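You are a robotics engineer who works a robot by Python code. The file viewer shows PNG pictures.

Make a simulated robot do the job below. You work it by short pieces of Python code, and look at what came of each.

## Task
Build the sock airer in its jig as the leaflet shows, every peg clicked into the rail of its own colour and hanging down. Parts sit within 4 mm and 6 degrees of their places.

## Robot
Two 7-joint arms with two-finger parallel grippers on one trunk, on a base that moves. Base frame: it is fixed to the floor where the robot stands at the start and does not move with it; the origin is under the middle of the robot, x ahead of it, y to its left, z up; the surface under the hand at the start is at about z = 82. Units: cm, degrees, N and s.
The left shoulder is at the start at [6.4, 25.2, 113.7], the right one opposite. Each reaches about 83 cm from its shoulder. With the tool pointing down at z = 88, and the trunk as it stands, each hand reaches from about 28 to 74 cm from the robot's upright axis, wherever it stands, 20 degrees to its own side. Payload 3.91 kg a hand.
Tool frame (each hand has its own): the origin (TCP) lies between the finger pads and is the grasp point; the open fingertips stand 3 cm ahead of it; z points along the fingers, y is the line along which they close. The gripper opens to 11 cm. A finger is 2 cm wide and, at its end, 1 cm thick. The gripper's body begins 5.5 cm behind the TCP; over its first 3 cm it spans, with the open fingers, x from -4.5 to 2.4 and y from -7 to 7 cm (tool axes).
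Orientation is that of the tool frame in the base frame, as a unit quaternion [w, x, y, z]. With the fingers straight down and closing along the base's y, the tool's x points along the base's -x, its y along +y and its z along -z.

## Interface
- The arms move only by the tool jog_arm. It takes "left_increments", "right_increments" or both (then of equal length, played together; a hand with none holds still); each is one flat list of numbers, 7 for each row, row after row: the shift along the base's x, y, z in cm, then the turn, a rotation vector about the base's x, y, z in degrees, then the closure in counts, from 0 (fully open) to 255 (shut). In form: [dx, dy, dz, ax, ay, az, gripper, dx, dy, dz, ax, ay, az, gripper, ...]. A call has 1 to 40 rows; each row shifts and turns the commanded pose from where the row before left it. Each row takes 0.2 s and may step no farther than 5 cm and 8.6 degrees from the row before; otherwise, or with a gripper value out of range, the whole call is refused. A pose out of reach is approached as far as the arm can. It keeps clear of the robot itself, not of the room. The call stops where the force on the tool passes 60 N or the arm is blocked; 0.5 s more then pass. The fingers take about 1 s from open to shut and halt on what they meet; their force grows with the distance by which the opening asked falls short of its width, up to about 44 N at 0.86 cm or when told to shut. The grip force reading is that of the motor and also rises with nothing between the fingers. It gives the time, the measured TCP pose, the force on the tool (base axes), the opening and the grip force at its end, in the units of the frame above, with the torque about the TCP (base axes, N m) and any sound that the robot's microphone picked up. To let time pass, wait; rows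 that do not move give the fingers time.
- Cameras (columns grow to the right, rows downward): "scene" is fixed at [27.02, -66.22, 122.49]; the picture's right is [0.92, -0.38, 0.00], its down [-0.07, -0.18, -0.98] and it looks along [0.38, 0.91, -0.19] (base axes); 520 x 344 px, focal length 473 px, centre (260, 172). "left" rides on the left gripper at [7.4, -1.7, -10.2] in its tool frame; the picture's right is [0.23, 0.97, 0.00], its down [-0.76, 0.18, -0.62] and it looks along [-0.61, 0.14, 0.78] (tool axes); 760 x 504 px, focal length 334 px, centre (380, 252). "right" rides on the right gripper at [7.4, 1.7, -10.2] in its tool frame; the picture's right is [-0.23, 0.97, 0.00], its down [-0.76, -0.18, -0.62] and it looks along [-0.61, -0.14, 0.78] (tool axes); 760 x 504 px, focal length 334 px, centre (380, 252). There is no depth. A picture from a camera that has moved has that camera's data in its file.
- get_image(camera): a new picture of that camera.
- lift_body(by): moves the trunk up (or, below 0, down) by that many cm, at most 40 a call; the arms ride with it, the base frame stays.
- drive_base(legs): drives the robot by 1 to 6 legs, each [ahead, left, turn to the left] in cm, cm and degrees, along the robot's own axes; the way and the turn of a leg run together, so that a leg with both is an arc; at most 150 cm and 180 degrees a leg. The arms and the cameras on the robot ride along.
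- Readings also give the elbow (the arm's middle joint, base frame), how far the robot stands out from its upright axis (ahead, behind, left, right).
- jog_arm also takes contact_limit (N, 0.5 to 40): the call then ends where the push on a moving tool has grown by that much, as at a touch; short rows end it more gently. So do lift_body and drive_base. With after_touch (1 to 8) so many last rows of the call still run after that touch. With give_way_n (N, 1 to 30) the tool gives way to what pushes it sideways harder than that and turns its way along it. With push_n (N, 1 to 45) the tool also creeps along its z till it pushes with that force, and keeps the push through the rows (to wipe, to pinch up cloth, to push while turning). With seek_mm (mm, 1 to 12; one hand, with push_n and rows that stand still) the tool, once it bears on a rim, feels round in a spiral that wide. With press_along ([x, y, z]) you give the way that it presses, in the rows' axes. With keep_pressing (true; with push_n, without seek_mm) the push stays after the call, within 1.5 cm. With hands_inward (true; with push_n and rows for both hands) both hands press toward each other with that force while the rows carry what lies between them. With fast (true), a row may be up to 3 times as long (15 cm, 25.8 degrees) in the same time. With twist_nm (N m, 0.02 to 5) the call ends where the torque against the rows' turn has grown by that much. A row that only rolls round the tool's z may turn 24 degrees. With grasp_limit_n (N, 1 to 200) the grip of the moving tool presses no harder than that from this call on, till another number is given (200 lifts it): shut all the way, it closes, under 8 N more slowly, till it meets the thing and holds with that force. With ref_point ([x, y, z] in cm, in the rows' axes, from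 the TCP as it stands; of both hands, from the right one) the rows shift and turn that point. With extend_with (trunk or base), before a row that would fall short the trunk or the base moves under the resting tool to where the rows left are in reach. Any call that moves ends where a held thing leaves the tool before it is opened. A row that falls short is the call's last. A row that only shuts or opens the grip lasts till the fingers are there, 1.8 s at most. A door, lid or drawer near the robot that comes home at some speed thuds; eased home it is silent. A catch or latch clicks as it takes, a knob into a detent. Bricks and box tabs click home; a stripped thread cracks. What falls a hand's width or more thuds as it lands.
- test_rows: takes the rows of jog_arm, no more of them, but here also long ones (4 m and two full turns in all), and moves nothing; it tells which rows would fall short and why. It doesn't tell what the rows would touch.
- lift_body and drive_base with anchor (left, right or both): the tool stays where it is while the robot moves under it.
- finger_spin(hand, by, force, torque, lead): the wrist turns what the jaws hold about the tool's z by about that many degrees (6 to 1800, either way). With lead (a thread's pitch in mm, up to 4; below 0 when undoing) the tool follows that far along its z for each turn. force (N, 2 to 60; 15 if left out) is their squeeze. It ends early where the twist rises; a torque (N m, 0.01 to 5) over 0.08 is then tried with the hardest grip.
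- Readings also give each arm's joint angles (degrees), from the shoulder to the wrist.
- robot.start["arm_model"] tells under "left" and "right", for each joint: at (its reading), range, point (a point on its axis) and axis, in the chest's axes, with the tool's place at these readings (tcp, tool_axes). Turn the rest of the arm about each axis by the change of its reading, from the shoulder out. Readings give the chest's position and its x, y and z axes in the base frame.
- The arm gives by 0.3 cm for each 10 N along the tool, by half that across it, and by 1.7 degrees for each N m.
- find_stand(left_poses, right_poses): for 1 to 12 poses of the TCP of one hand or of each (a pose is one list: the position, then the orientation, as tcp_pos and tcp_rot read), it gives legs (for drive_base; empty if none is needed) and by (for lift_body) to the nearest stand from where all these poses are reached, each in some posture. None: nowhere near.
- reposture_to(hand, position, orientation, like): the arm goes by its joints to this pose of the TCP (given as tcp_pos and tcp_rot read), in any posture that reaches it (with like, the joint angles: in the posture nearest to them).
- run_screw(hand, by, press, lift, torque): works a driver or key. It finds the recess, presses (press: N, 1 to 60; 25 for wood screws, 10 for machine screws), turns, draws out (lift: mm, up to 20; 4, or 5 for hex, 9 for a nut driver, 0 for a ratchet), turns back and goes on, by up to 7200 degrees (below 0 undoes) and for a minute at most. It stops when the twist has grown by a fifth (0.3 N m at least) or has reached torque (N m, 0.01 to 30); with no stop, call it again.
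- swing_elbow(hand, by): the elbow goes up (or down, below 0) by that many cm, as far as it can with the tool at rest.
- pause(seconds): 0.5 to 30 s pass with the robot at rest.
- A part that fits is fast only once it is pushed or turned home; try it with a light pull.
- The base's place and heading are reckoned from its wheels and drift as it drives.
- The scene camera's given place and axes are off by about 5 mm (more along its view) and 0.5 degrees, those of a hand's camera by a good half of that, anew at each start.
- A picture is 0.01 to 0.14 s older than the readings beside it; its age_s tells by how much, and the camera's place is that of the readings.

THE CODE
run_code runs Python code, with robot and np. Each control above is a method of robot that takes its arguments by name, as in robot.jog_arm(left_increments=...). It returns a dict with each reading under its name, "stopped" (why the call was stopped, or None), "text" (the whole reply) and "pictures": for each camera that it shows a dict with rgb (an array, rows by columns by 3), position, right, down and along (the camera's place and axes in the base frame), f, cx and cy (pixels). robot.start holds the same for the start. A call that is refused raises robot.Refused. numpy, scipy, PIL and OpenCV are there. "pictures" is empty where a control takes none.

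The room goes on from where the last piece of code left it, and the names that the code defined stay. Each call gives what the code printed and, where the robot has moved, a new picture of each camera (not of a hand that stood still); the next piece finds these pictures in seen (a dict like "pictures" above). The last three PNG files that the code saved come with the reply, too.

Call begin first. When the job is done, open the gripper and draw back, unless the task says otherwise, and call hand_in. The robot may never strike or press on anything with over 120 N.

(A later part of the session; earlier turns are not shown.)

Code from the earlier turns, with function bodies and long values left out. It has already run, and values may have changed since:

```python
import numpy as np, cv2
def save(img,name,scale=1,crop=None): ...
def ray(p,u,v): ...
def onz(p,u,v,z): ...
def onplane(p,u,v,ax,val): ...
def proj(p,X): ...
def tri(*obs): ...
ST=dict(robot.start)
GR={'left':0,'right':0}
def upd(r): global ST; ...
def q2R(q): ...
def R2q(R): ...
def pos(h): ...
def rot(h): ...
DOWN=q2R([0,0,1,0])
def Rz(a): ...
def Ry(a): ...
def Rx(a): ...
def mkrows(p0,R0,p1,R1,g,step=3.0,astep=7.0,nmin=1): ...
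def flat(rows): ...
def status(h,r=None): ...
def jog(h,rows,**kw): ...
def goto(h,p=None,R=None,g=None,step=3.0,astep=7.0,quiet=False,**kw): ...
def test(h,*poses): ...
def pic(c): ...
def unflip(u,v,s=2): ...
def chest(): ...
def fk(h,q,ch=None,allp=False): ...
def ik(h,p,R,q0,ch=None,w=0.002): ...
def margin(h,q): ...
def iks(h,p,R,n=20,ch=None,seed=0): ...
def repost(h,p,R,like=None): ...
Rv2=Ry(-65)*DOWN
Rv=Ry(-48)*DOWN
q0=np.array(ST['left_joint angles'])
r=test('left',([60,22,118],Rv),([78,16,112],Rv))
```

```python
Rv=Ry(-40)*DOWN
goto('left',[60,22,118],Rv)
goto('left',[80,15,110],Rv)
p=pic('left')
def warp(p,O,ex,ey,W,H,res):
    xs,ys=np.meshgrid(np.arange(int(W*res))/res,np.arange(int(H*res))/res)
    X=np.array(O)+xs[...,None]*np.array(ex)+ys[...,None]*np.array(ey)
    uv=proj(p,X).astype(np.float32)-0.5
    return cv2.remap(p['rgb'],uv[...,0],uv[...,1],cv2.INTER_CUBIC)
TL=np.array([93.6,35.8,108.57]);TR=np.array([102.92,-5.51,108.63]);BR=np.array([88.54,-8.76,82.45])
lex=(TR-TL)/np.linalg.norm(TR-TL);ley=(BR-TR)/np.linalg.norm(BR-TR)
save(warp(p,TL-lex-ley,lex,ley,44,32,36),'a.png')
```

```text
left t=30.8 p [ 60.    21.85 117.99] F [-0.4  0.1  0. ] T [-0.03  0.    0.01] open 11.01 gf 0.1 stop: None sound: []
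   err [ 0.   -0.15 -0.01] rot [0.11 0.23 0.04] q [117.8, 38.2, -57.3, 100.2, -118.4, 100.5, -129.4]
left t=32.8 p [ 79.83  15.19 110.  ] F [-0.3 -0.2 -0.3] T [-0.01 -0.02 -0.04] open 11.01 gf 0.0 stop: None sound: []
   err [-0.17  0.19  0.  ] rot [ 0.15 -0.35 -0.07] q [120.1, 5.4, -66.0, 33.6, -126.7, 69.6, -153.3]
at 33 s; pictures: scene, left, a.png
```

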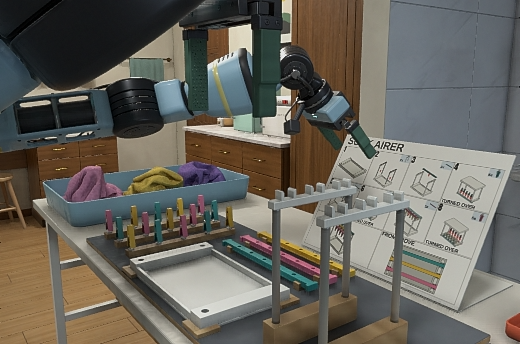

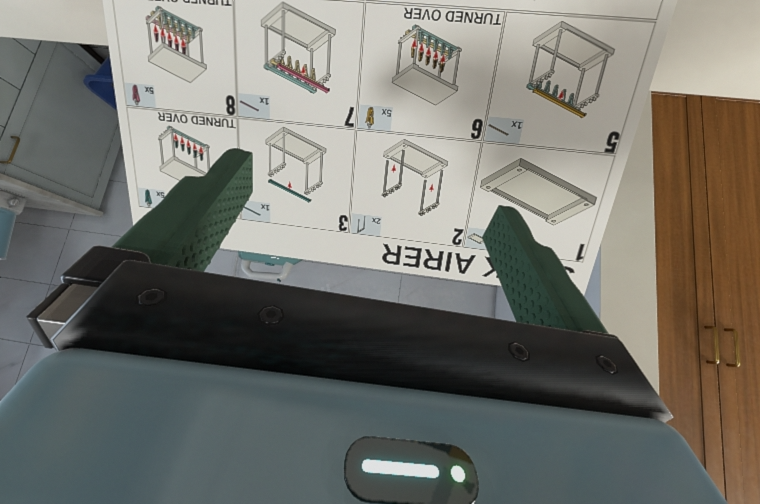

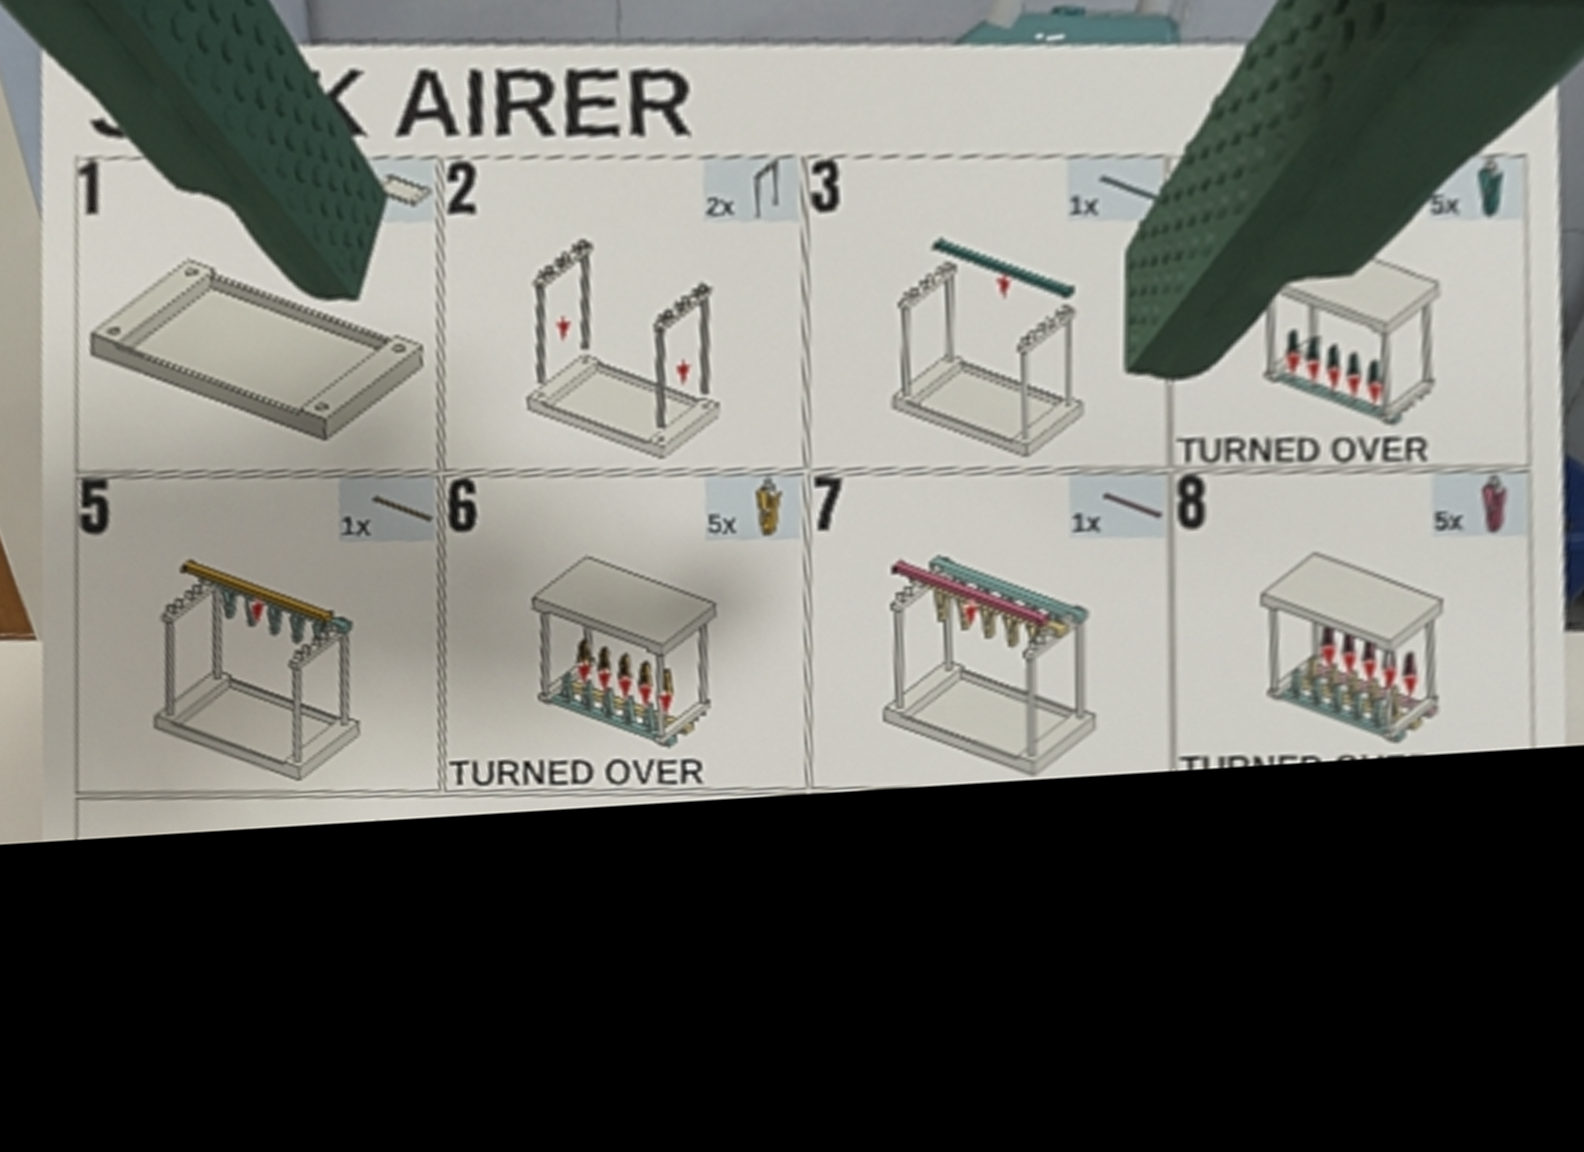

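```python
Rv=Ry(-32)*DOWN
r=test('left',([77,13,97],Rv))
goto('left',[77,13,97],Rv)
p=pic('left')
save(warp(p,TL-lex+ley*17,lex,ley,44,15,36),'a.png')
```

```text
every row is in reach
left t=34.1 p [77.08 12.83 97.01] F [-0.9 -0.8  0. ] T [-0.01 -0.01  0.03] open 11.01 gf 0.0 stop: None sound: []
   err [ 0.08 -0.17  0.01] rot [0.   0.06 0.  ] q [108.9, 7.4, -68.0, 42.4, -128.3, 70.8, -146.1]
at 34 s; pictures: scene, left, a.png
```

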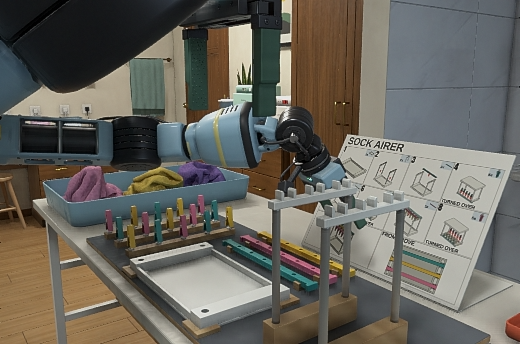

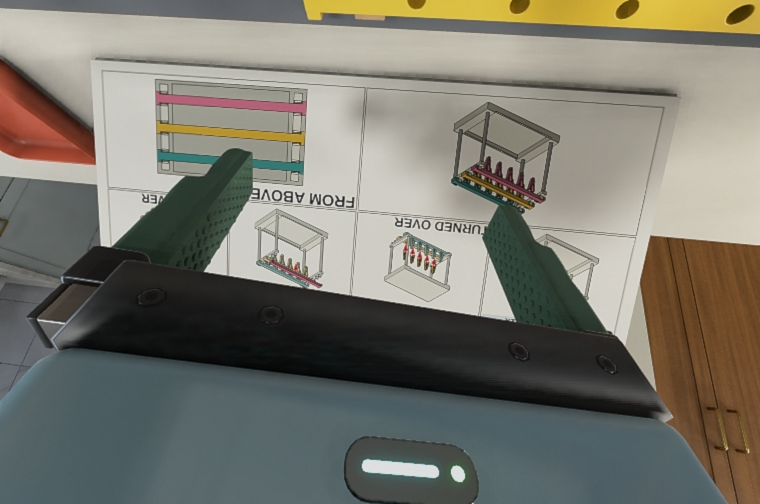

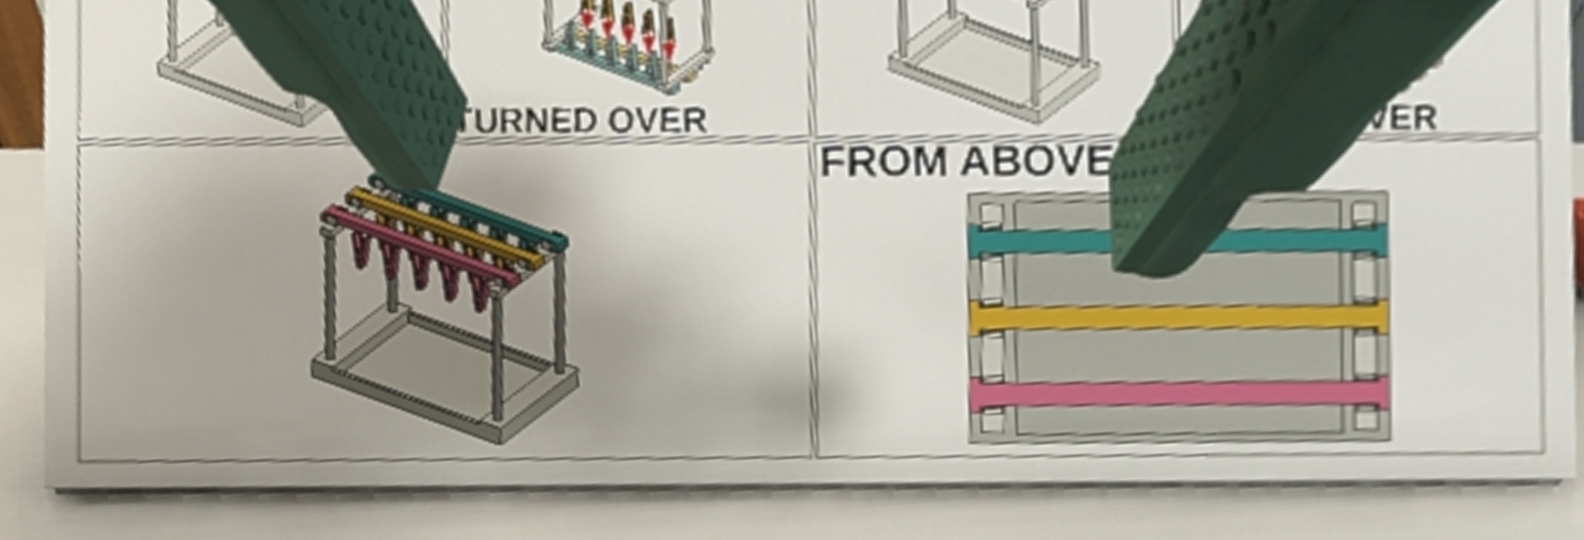

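```python
def fl(p,name,scale=2,crop=None):
    img=p['rgb']
    if crop is not None:
        x0,y0,x1,y1=crop; img=img[y0:y1,x0:x1]
    save(np.ascontiguousarray(img),name,scale)
goto('left',[70,22,105],Ry(-15)*DOWN)
goto('left',[64,24,96],Ry(0)*DOWN)
LP2=pic('left')
fl(LP2,'a.png',2,(0,0,760,330))
```

```text
left t=35.7 p [ 70.17  22.12 104.94] F [ 0.9 -1.   0.4] T [ 0.02  0.02 -0.02] open 11.01 gf 0.0 stop: None sound: []
   err [ 0.17  0.12 -0.06] rot [-0.24 -0.17  0.08] q [115.1, 20.9, -63.7, 54.9, -114.4, 96.3, -151.0]
left t=37.0 p [63.96 23.89 96.01] F [ 0.9  0.5 -0.6] T [-0.04  0.01 -0.01] open 11.01 gf 0.0 stop: None sound: []
   err [-0.04 -0.11  0.01] rot [ 0.    0.23 -0.11] q [106.1, 26.6, -65.0, 63.3, -107.9, 103.3, -147.4]
at 37 s; pictures: scene, left, a.png
```

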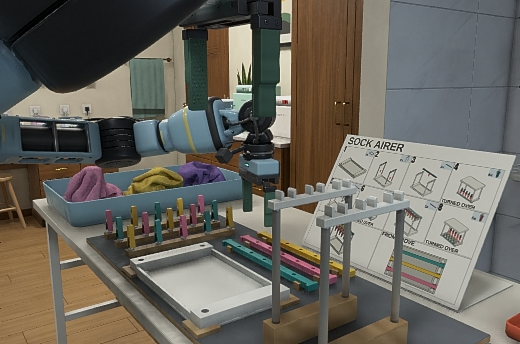

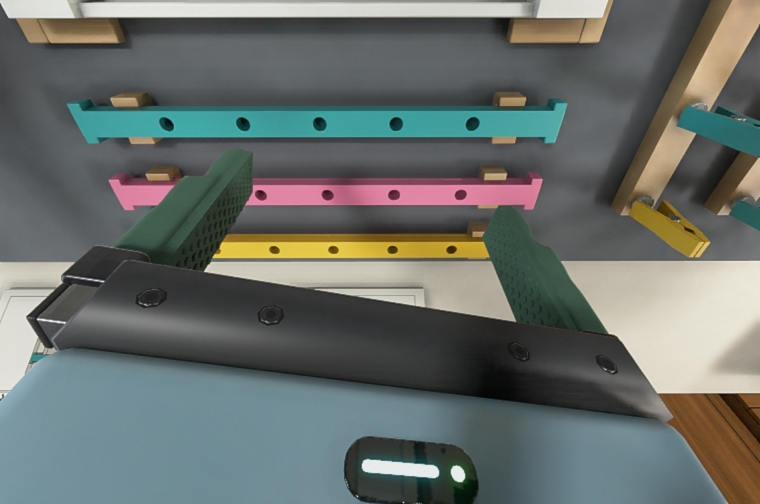

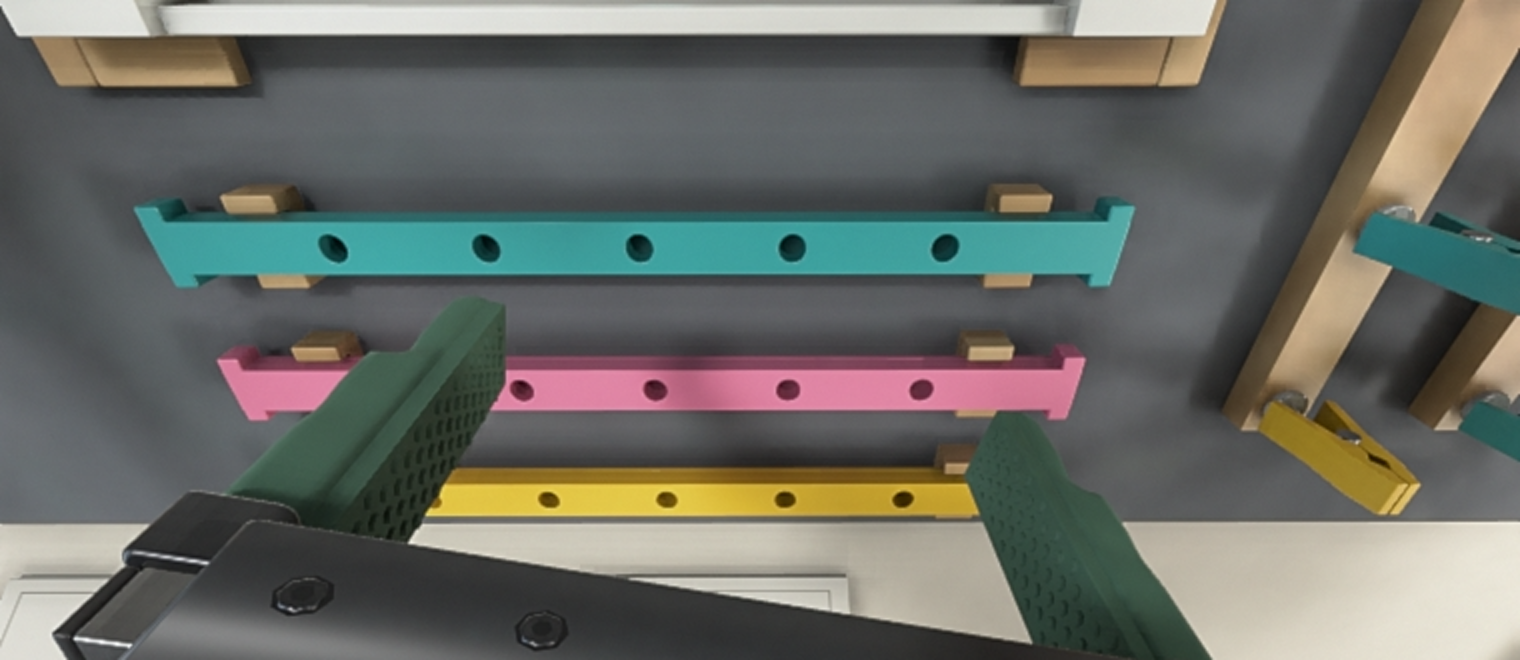

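```python
goto('left',[60,36,100],Ry(0)*DOWN)
LP3=pic('left')
goto('left',[44,40,98],Rz(13)*Ry(-15)*DOWN)
LP4=pic('left')
goto('left',[38,36,97],Rz(13)*Ry(-30)*DOWN)
LP5=pic('left')
fl(LP3,'a.png',2,(0,0,760,330));fl(LP4,'b.png',2,(0,0,760,330));fl(LP5,'c.png',2,(0,0,760,330))
```

```text
left t=38.4 p [ 59.93  36.   100.14] F [0.1 0.6 0.9] T [-0.01 -0.01  0.06] open 11.01 gf 0.0 stop: None sound: []
   err [-0.07  0.    0.14] rot [0. 0. 0.] q [111.5, 45.2, -70.2, 73.7, -98.4, 104.1, -153.3]
left t=40.1 p [43.99 39.97 97.86] F [0.7 0.4 0.3] T [-0.01  0.01 -0.01] open 11.01 gf 0.0 stop: None sound: []
   err [-0.01 -0.03 -0.14] rot [ 0.05 -0.15 -0.02] q [99.1, 79.9, -65.3, 123.6, -101.2, 89.1, -124.4]
left t=41.1 p [38.91 36.74 97.25] F [-0.3  0.   0.1] T [ 0.   -0.01  0.04] open 11.01 gf 0.0 stop: None sound: []
   err [0.91 0.74 0.25] rot [-0.27  2.12  0.43] q [95.1, 87.7, -66.3, 143.9, -115.3, 82.2, -109.2]
at 41 s; pictures: scene, left, a.png, b.png, c.png
```

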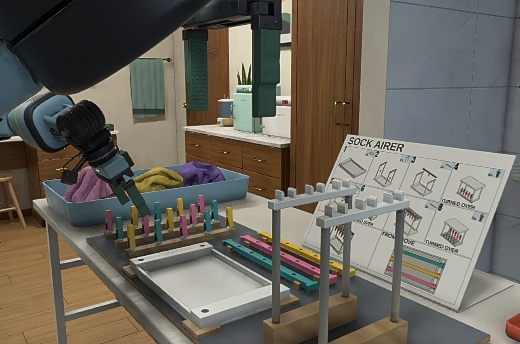

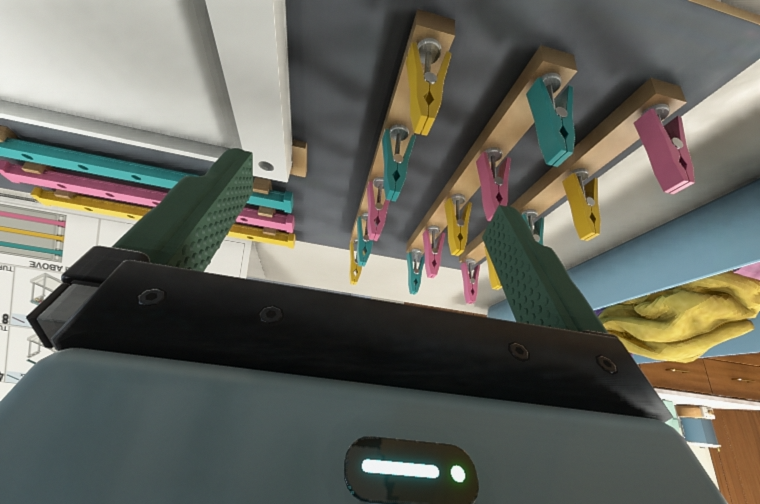

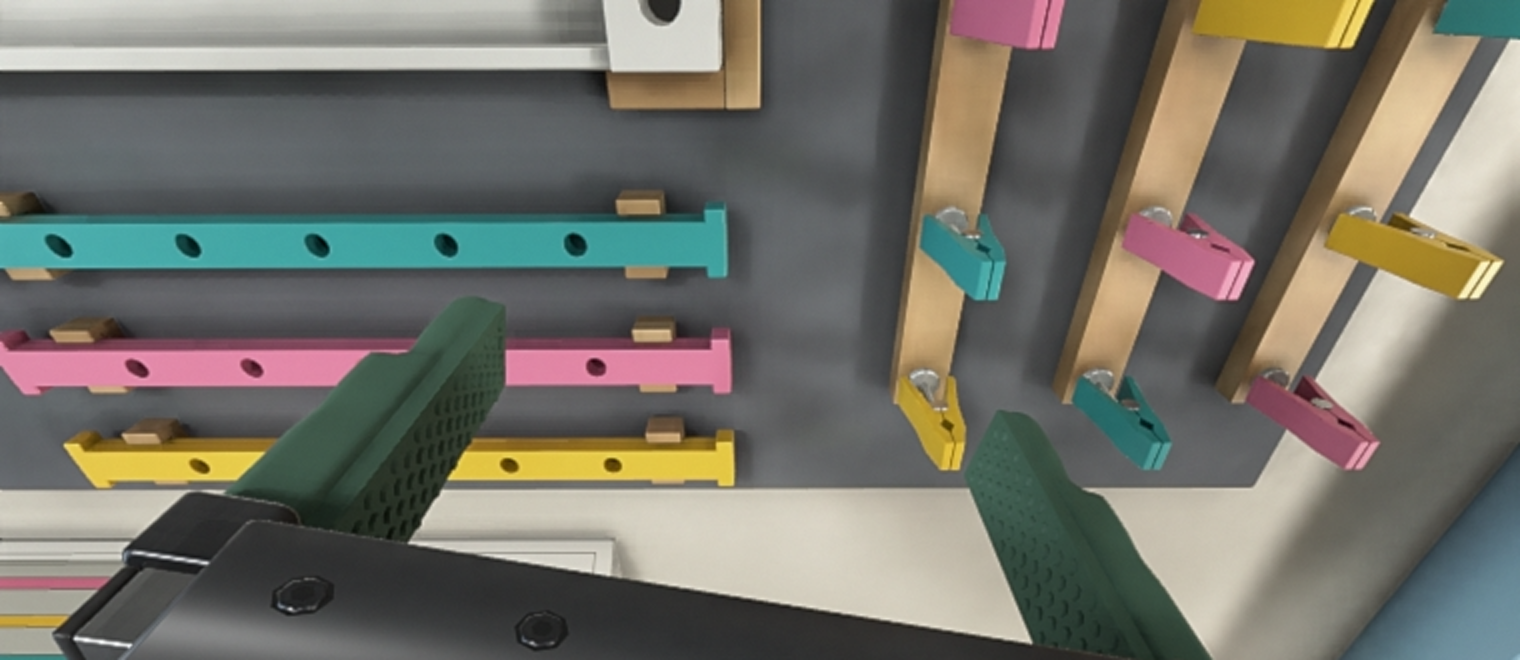

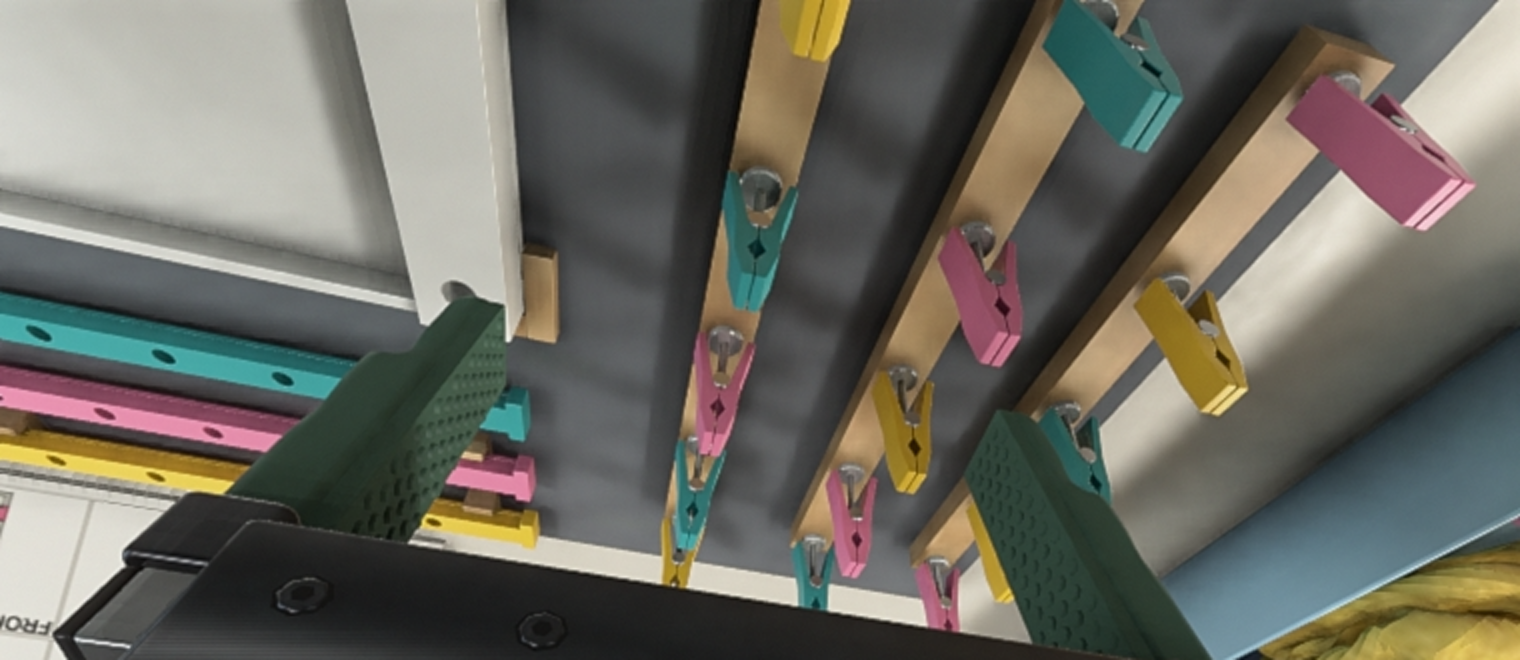

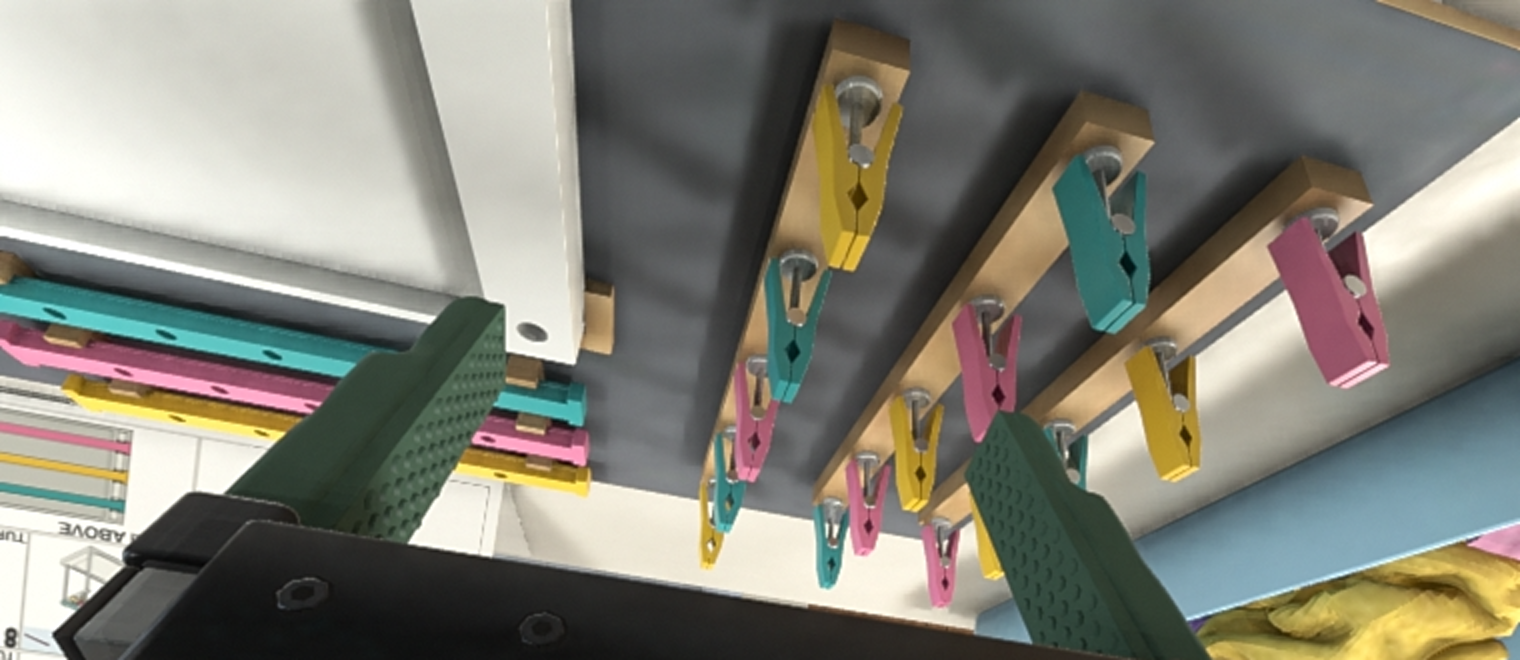

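```python
goto('left',[45,36,105],Rz(13)*Ry(-10)*DOWN)
a=[(333,248),(486,248),(639,248),(792,248),(945,248)]; b=[(59,245),(188,245),(317,245),(446,245),(575,244)]
H=[]
for (u,v),(u2,v2) in zip(a,b):
    X,e=tri((LP2,u/2,v/2),(LP3,u2/2,v2/2));H.append(X);print(X,e)
H=np.array(H);d=H[-1]-H[0];print(np.degrees(np.arctan2(-d[0],d[1])),np.linalg.norm(d)/4)
print(tri((LP2,921/2,390/2),(LP3,596/2,367/2)),tri((LP2,903/2,499/2),(LP3,613/2,465/2)))
```

```text
left t=42.3 p [ 45.07  35.89 104.98] F [ 0.1 -0.2 -0.3] T [-0.02 -0.05 -0.01] open 11.01 gf 0.0 stop: None sound: []
   err [ 0.07 -0.11 -0.02] rot [-0.22  0.16 -0.11] q [110.8, 68.7, -63.1, 117.6, -90.9, 104.7, -120.1]
[66.02 10.89 85.25] [0.01 0.01]
[64.96 15.48 85.21] [0.01 0.01]
[63.89 20.09 85.19] [0.02 0.02]
[62.81 24.71 85.17] [0.02 0.02]
[61.72 29.34 85.15] [0.01 0.01]
13.12907491862485 4.737110641827333
(array([66.57, 30.48, 85.13]), array([0.02, 0.02])) (array([71.4 , 31.63, 85.11]), array([0.03, 0.03]))
at 42 s; pictures: scene, left
```

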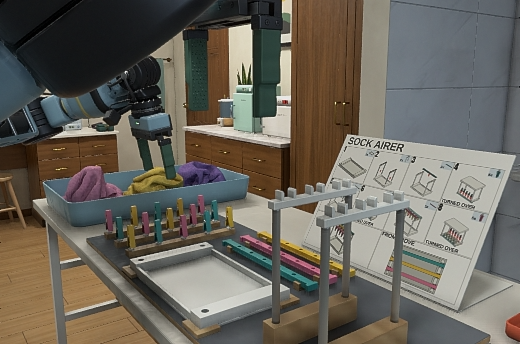

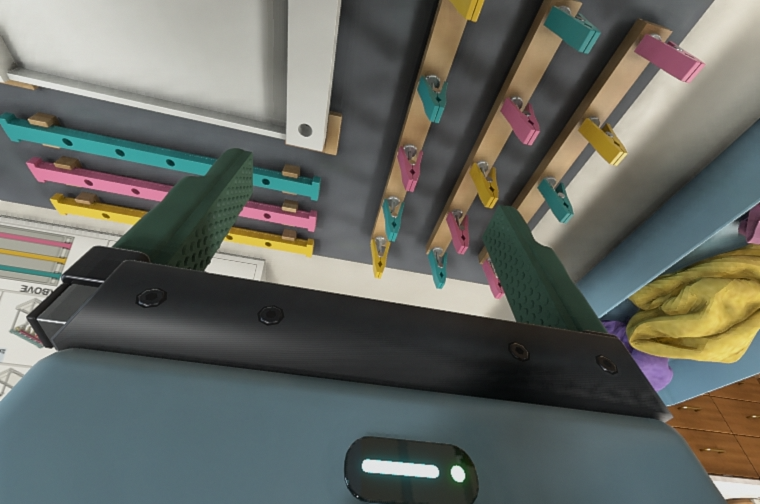

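```python
YAW=13.13; O=np.array([49.75,16.85,0.])
def TT(X): return Rz(-YAW).apply(np.array(X,float)-O)
def TB(X): return Rz(YAW).apply(np.array(X,float))+O
print(TT(H))
Rb=Rz(70)*Ry(5)*DOWN
r=test('right',([33,-30,112],Rz(13)*DOWN),([28,-35,110],Rb))
```

```text
[[14.49 -9.51 85.25]
 [14.5  -4.79 85.21]
 [14.51 -0.06 85.19]
 [14.51  4.69 85.17]
 [14.49  9.44 85.15]]
right hand would fall short: row 2 (row 2: joint 6, 7 at its end (1 is at the shoulder); short by 1.5 cm and 12.0 degrees; another posture of the arm reaches the last pose; with extend_with the robot looks for a place from which the rows are in reach)
at 42 s; pictures: scene
```

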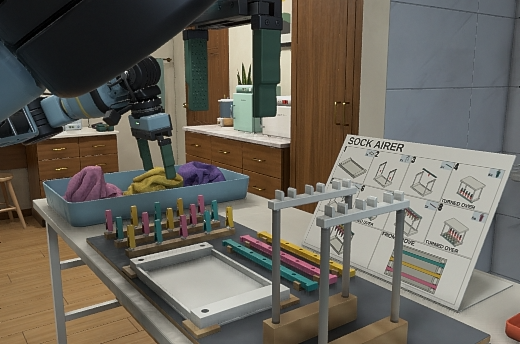

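```python
Rb=Rz(-80)*Ry(-12)*DOWN
r=test('left',([30,38,106],Rb))
if 'every row' in r['text']:
    goto('left',[30,38,106],Rb)
```

```text
left hand would fall short: row 1 (row 1: joint 7 at its end (1 is at the shoulder); short by 6.8 cm and 42.0 degrees; another posture of the arm reaches the last pose; with extend_with the robot looks for a place from which the rows are in reach)
at 42 s; pictures: scene
```

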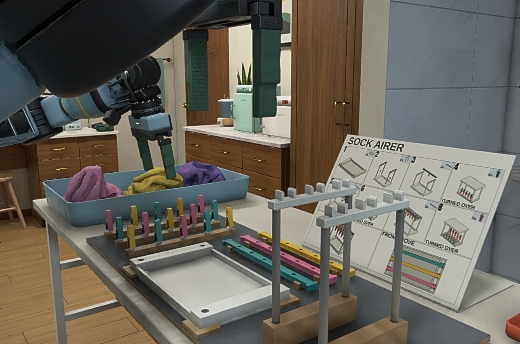

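```python
r=test('left',([38,36,108],Rz(103)*DOWN),([30,38,106],Rz(230)*DOWN))
if 'every row' in r['text']:
    goto('left',[38,36,108],Rz(103)*DOWN)
    LP6=pic('left')
    goto('left',[30,38,106],Rz(230)*DOWN)
    fl(LP6,'a.png',2,(0,0,760,330))
```

```text
every row is in reach
left t=45.2 p [ 37.86  36.1  108.02] F [-0.8 -0.6 -0.3] T [-0.01  0.    0.05] open 11.01 gf 0.0 stop: None sound: []
   err [-0.14  0.1   0.02] rot [-0.09  0.07 -0.02] q [114.6, 73.6, -60.7, 122.8, -75.1, 112.7, -25.0]
left t=49.4 p [ 30.16  37.83 105.85] F [-0.1 -0.5  0.1] T [ 0.01  0.01 -0.03] open 11.01 gf 0.0 stop: None sound: []
   err [ 0.16 -0.17 -0.15] rot [0.01 0.26 0.05] q [110.6, 89.0, -57.5, 136.6, -70.3, 107.9, 100.8]
at 49 s; pictures: scene, left, a.png
```

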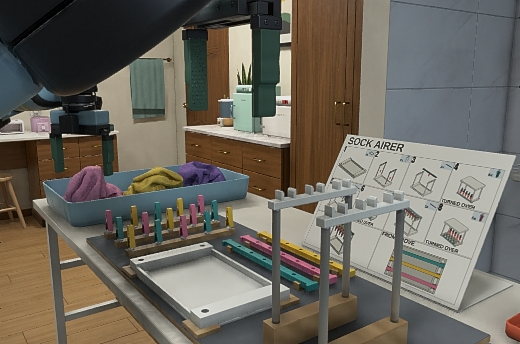

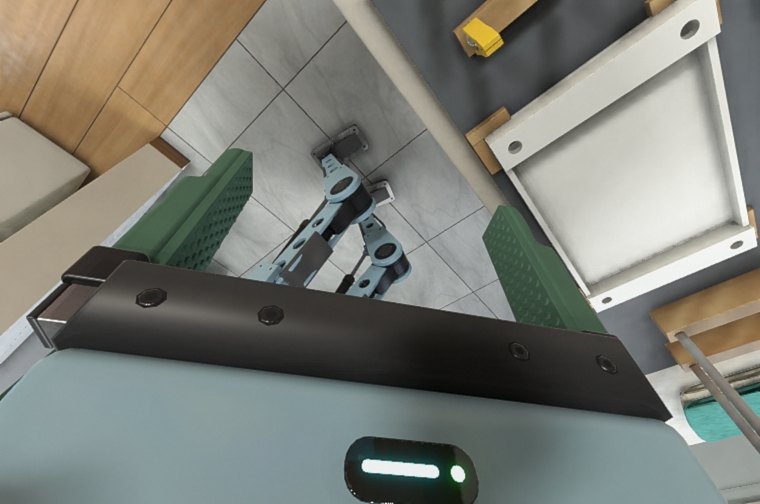

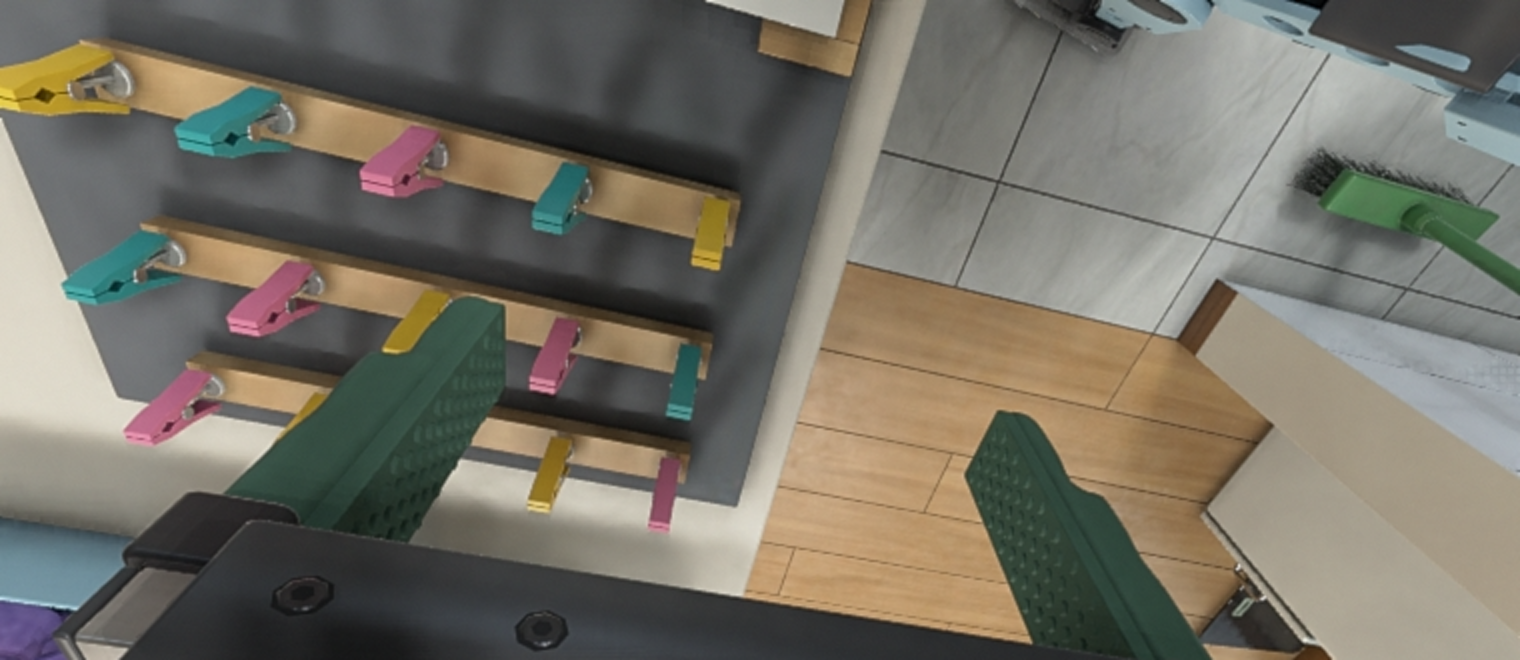

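```python
LP7=seen['left']
goto('left',[36,38,110],Rz(103)*DOWN)
c0,C0=chest()
def ch_at(U,V,hd=YAW):
    b=TB([U,V,0]); return b+Rz(hd).apply(c0), Rz(hd).as_matrix()@C0
RP=Rz(YAW+90)*DOWN
for U,V in ((-42,-5),(-39,-5),(-39,-10),(-36,-8)):
    ch=ch_at(U,V); print('stand',U,V)
    for t in ((-7.6,22.5,91),(-7.6,35.5,96),(24.5,35.5,91),(24.5,-9.5,91),(14.5,9.5,91)):
        q,e=ik('left',TB(t),RP,np.array([110,45,-65,90,-90,100,-40.]),ch)
        print('  ',t,q.round(0),'err',round(e,2))
poses=[list(map(float,TB(t)))+[float(x) for x in R2q(RP)] for t in ((-7.6,22.5,91),(-7.6,35.5,96),(24.5,35.5,91),(24.5,-9.5,91),(14.5,9.5,91))]
print(robot.find_stand(left_poses=poses)['text'])
```

```text
left t=53.7 p [ 36.09  38.08 110.03] F [0.7 0.5 1. ] T [0.02 0.01 0.  ] open 11.01 gf 0.0 stop: None sound: []
   err [0.09 0.08 0.03] rot [-0.23 -0.11 -0.25] q [113.3, 77.3, -56.3, 123.2, -72.6, 115.3, -27.5]
stand -42 -5
   (-7.6, 22.5, 91) [ 94.  68. -74. 139. -99.  93. -21.] err 0.0
   (-7.6, 35.5, 96) [102.  90. -73. 131. -88.  92. -49.] err 0.0
   (24.5, 35.5, 91) [ 108.   33.  -76.   41. -102.   91.  -83.] err 0.0
   (24.5, -9.5, 91) [ 112.  -21.  -81.   11. -101.   85.  -58.] err 2.4
   (14.5, 9.5, 91) [ 103.   28.  -77.   85. -102.   96.  -35.] err 0.0
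stand -39 -5
   (-7.6, 22.5, 91) [ 93.  71. -74. 144. -99.  92. -18.] err 0.22
   (-7.6, 35.5, 96) [103.  95. -75. 137. -88.  90. -48.] err 0.0
   (24.5, 35.5, 91) [ 106.   41.  -75.   57. -101.   92.  -76.] err 0.0
   (24.5, -9.5, 91) [ 112.  -22.  -79.   12. -103.   88.  -57.] err 0.14
   (14.5, 9.5, 91) [ 102.   31.  -76.   93. -102.   97.  -30.] err 0.0
stand -39 -10
   (-7.6, 22.5, 91) [ 95.  82. -76. 143. -98.  88. -29.] err 0.0
   (-7.6, 35.5, 96) [104. 101. -77. 131. -88.  89. -60.] err 0.0
   (24.5, 35.5, 91) [ 106.   43.  -75.   49. -101.   91.  -84.] err 0.0
   (24.5, -9.5, 91) [ 109.   -5.  -79.   39. -103.   91.  -47.] err 0.0
   (14.5, 9.5, 91) [ 101.   37.  -75.   95. -101.   96.  -34.] err 0.0
stand -36 -8
   (-7.6, 22.5, 91) [ 87.  79. -69. 144. -97.  90. -26.] err 2.3
   (-7.6, 35.5, 96) [106. 104. -78. 138. -87.  89. -56.] err 0.0
   (24.5, 35.5, 91) [ 104.   49.  -74.   65. -100.   92.  -75.] err 0.0
   (24.5, -9.5, 91) [ 108.   -2.  -80.   51. -104.   93.  -38.] err 0.0
   (14.5, 9.5, 91) [ 101.   38.  -75.  102. -101.   97.  -28.] err 0.0
legs: [[22.5, -7.5, 0.0]]
by: -20.0
at 54 s; pictures: scene, left
```

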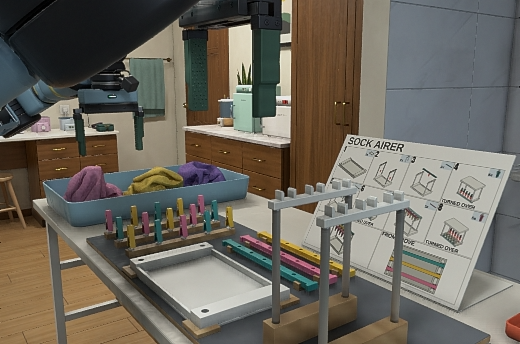

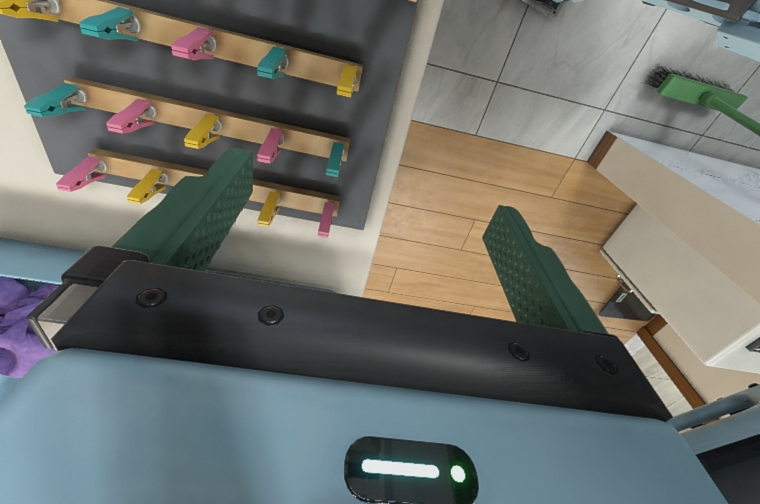

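```python
tb=TB([-39.5,-10,0]); x,y,hd=ST['robot x, y, heading']
d=Rz(-hd).apply(tb-np.array([x,y,0])); print(tb,d)
r=upd(robot.drive_base(legs=[[0,0,YAW-hd]])); print(r['stopped'],r['robot x, y, heading'])
x,y,hd=ST['robot x, y, heading']
d=Rz(-hd).apply(tb-np.array([x,y,0])); print(d)
r=upd(robot.drive_base(legs=[[float(d[0]),float(d[1]),0]])); print(r['text'])
```

```text
[13.55 -1.86  0.  ] [13.68 -1.53  0.  ]
None [0.37, -0.18, 13.3]
[12.44 -4.67  0.  ]
time: 56.6
left_tcp_pos: [39.47, 43.75, 109.95]
left_tcp_rot: [0.001, 0.85, -0.526, 0.003]
left_wrist_force: [0.1, -0.4, 0.2]
left_torque: [0.02, -0.02, 0.0]
left_opening: 11.01
left_grip_force: 0.1
left_joint angles: [113.2, 77.3, -56.3, 123.2, -72.7, 115.3, -27.4]
left_elbow: [15.83, 57.71, 115.23]
right_tcp_pos: [59.26, -13.08, 122.11]
right_tcp_rot: [-0.001, -0.231, 0.973, -0.001]
right_wrist_force: [-0.6, 0.5, -0.1]
right_torque: [0.01, 0.01, -0.03]
right_opening: 10.99
right_grip_force: 0.0
right_joint angles: [149.2, 43.9, -83.9, 101.7, -59.2, 112.0, -128.1]
right_elbow: [51.43, -40.15, 127.87]
trunk travel left (down, up): [-40.2, 11.2]
robot x, y, heading: [13.49, -1.77, 13.7]
stands out: [47.0, 29.0, 64.4, 53.0]
chest position: [17.63, -0.78, 114.78]
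chest axes: [[0.8696, 0.2091, -0.4473], [-0.2339, 0.9723, -0.0002], [0.4348, 0.1048, 0.8944]]
at 57 s; pictures: scene, right, left
```

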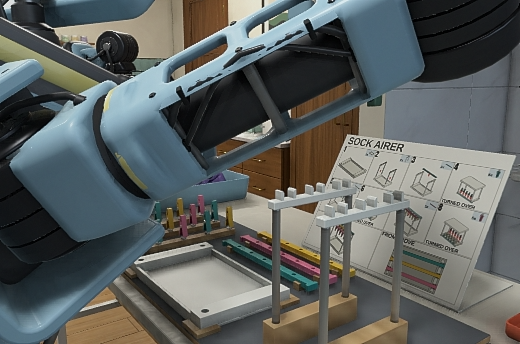

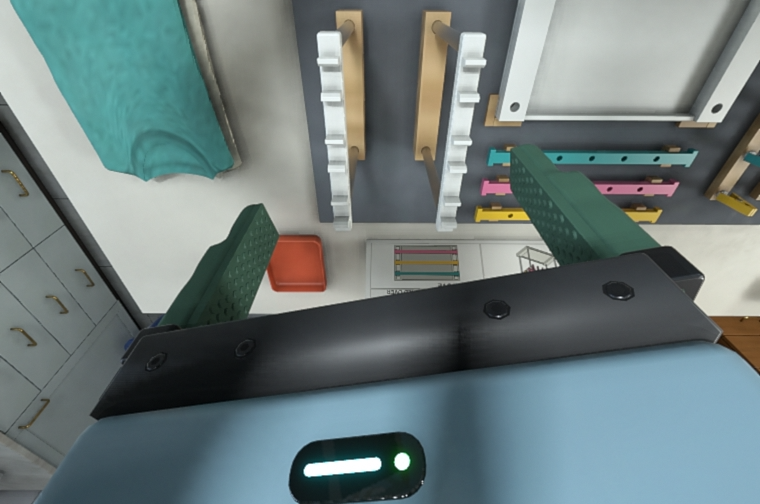

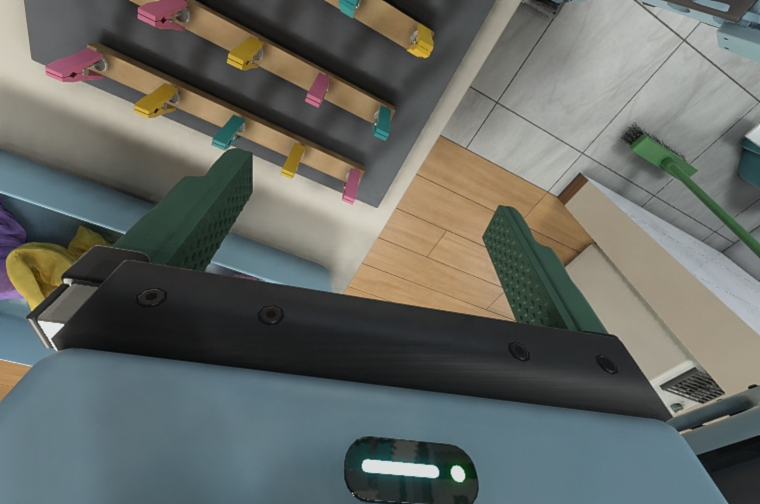

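```python
def TR_(yaw=0,pitch=0,roll=0): return Rz(YAW+yaw)*Ry(-pitch)*Rx(roll)*DOWN
def ok(h,*poses):
    p0,R0=pos(h),rot(h);rows=[]
    for p,R in poses:
        rows+=mkrows(p0,R0,p,R,GR[h],step=500,astep=500); p0,R0=np.array(p,float),R
    r=robot.test_rows(**{h+'_increments':flat(rows)})
    g='every row' in r['text']
    if not g: print(r['text'])
    return g
def gt(h,t,R=None,g=None,check=True,**kw):
    R=rot(h) if R is None else R
    if check and not ok(h,(TB(t),R)): raise RuntimeError('not reachable')
    return goto(h,TB(t),R,g,**kw)
def shot(h,settle=0.5):
    if settle: upd(robot.pause(seconds=settle))
    r=robot.get_image(camera=h); p=dict(r['pictures'][h])
    if h+'_tcp_pos' in r: upd(r)
    p['tp']=pos(h);p['tR']=rot(h);p['h']=h;p['open']=ST[h+'_opening']
    return p
VIEWS=[]
for t,R in (((8,-6,116),TR_(0,0)),((10,0,104),TR_(-20,5)),((-2,0,106),TR_(0,10)),((10,2,104),TR_(-90,0)),((14,0,104),TR_(-170,0)),((8,0,112),TR_(-200,0))):
    try:
        gt('right',t,R,quiet=True); VIEWS.append(shot('right')); print(TT(pos('right')),ST['right_joint angles'])
    except RuntimeError as e: print(t,e)
def sheet(ims,name,cols=2,scale=1):
    h,w=ims[0].shape[:2]; rows=(len(ims)+cols-1)//cols
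    S=np.zeros((rows*h,cols*w,3),np.uint8)
    for i,im in enumerate(ims): S[i//cols*h:i//cols*h+h,i%cols*w:i%cols*w+w]=im
    save(S,name,scale)
sheet([v['rgb'][:330] for v in VIEWS],'a.png')
print(robot.get_image(camera='right').keys())
```

```text
[  8.1   -5.99 115.94] [143.9, 3.8, -90.5, 74.1, -63.9, 98.6, -107.8]
[ 10.07   0.   103.8 ] [137.1, -5.7, -100.6, 71.6, -71.7, 85.3, -84.5]
[ -2.    -0.24 106.2 ] [143.8, -1.9, -94.9, 99.7, -74.3, 82.1, -79.8]
[  9.96   2.13 103.9 ] [137.9, -10.6, -104.7, 63.2, -62.5, 83.7, -20.0]
[ 14.01  -0.17 104.03] [136.0, -10.2, -106.2, 55.5, -63.0, 85.6, 52.0]
[  8.02   0.08 112.03] [147.7, -6.8, -103.5, 66.8, -54.6, 88.0, 89.8]
dict_keys(['stopped', 'text', 'taken', 'pictures'])
at 72 s; pictures: scene, right, a.png
```

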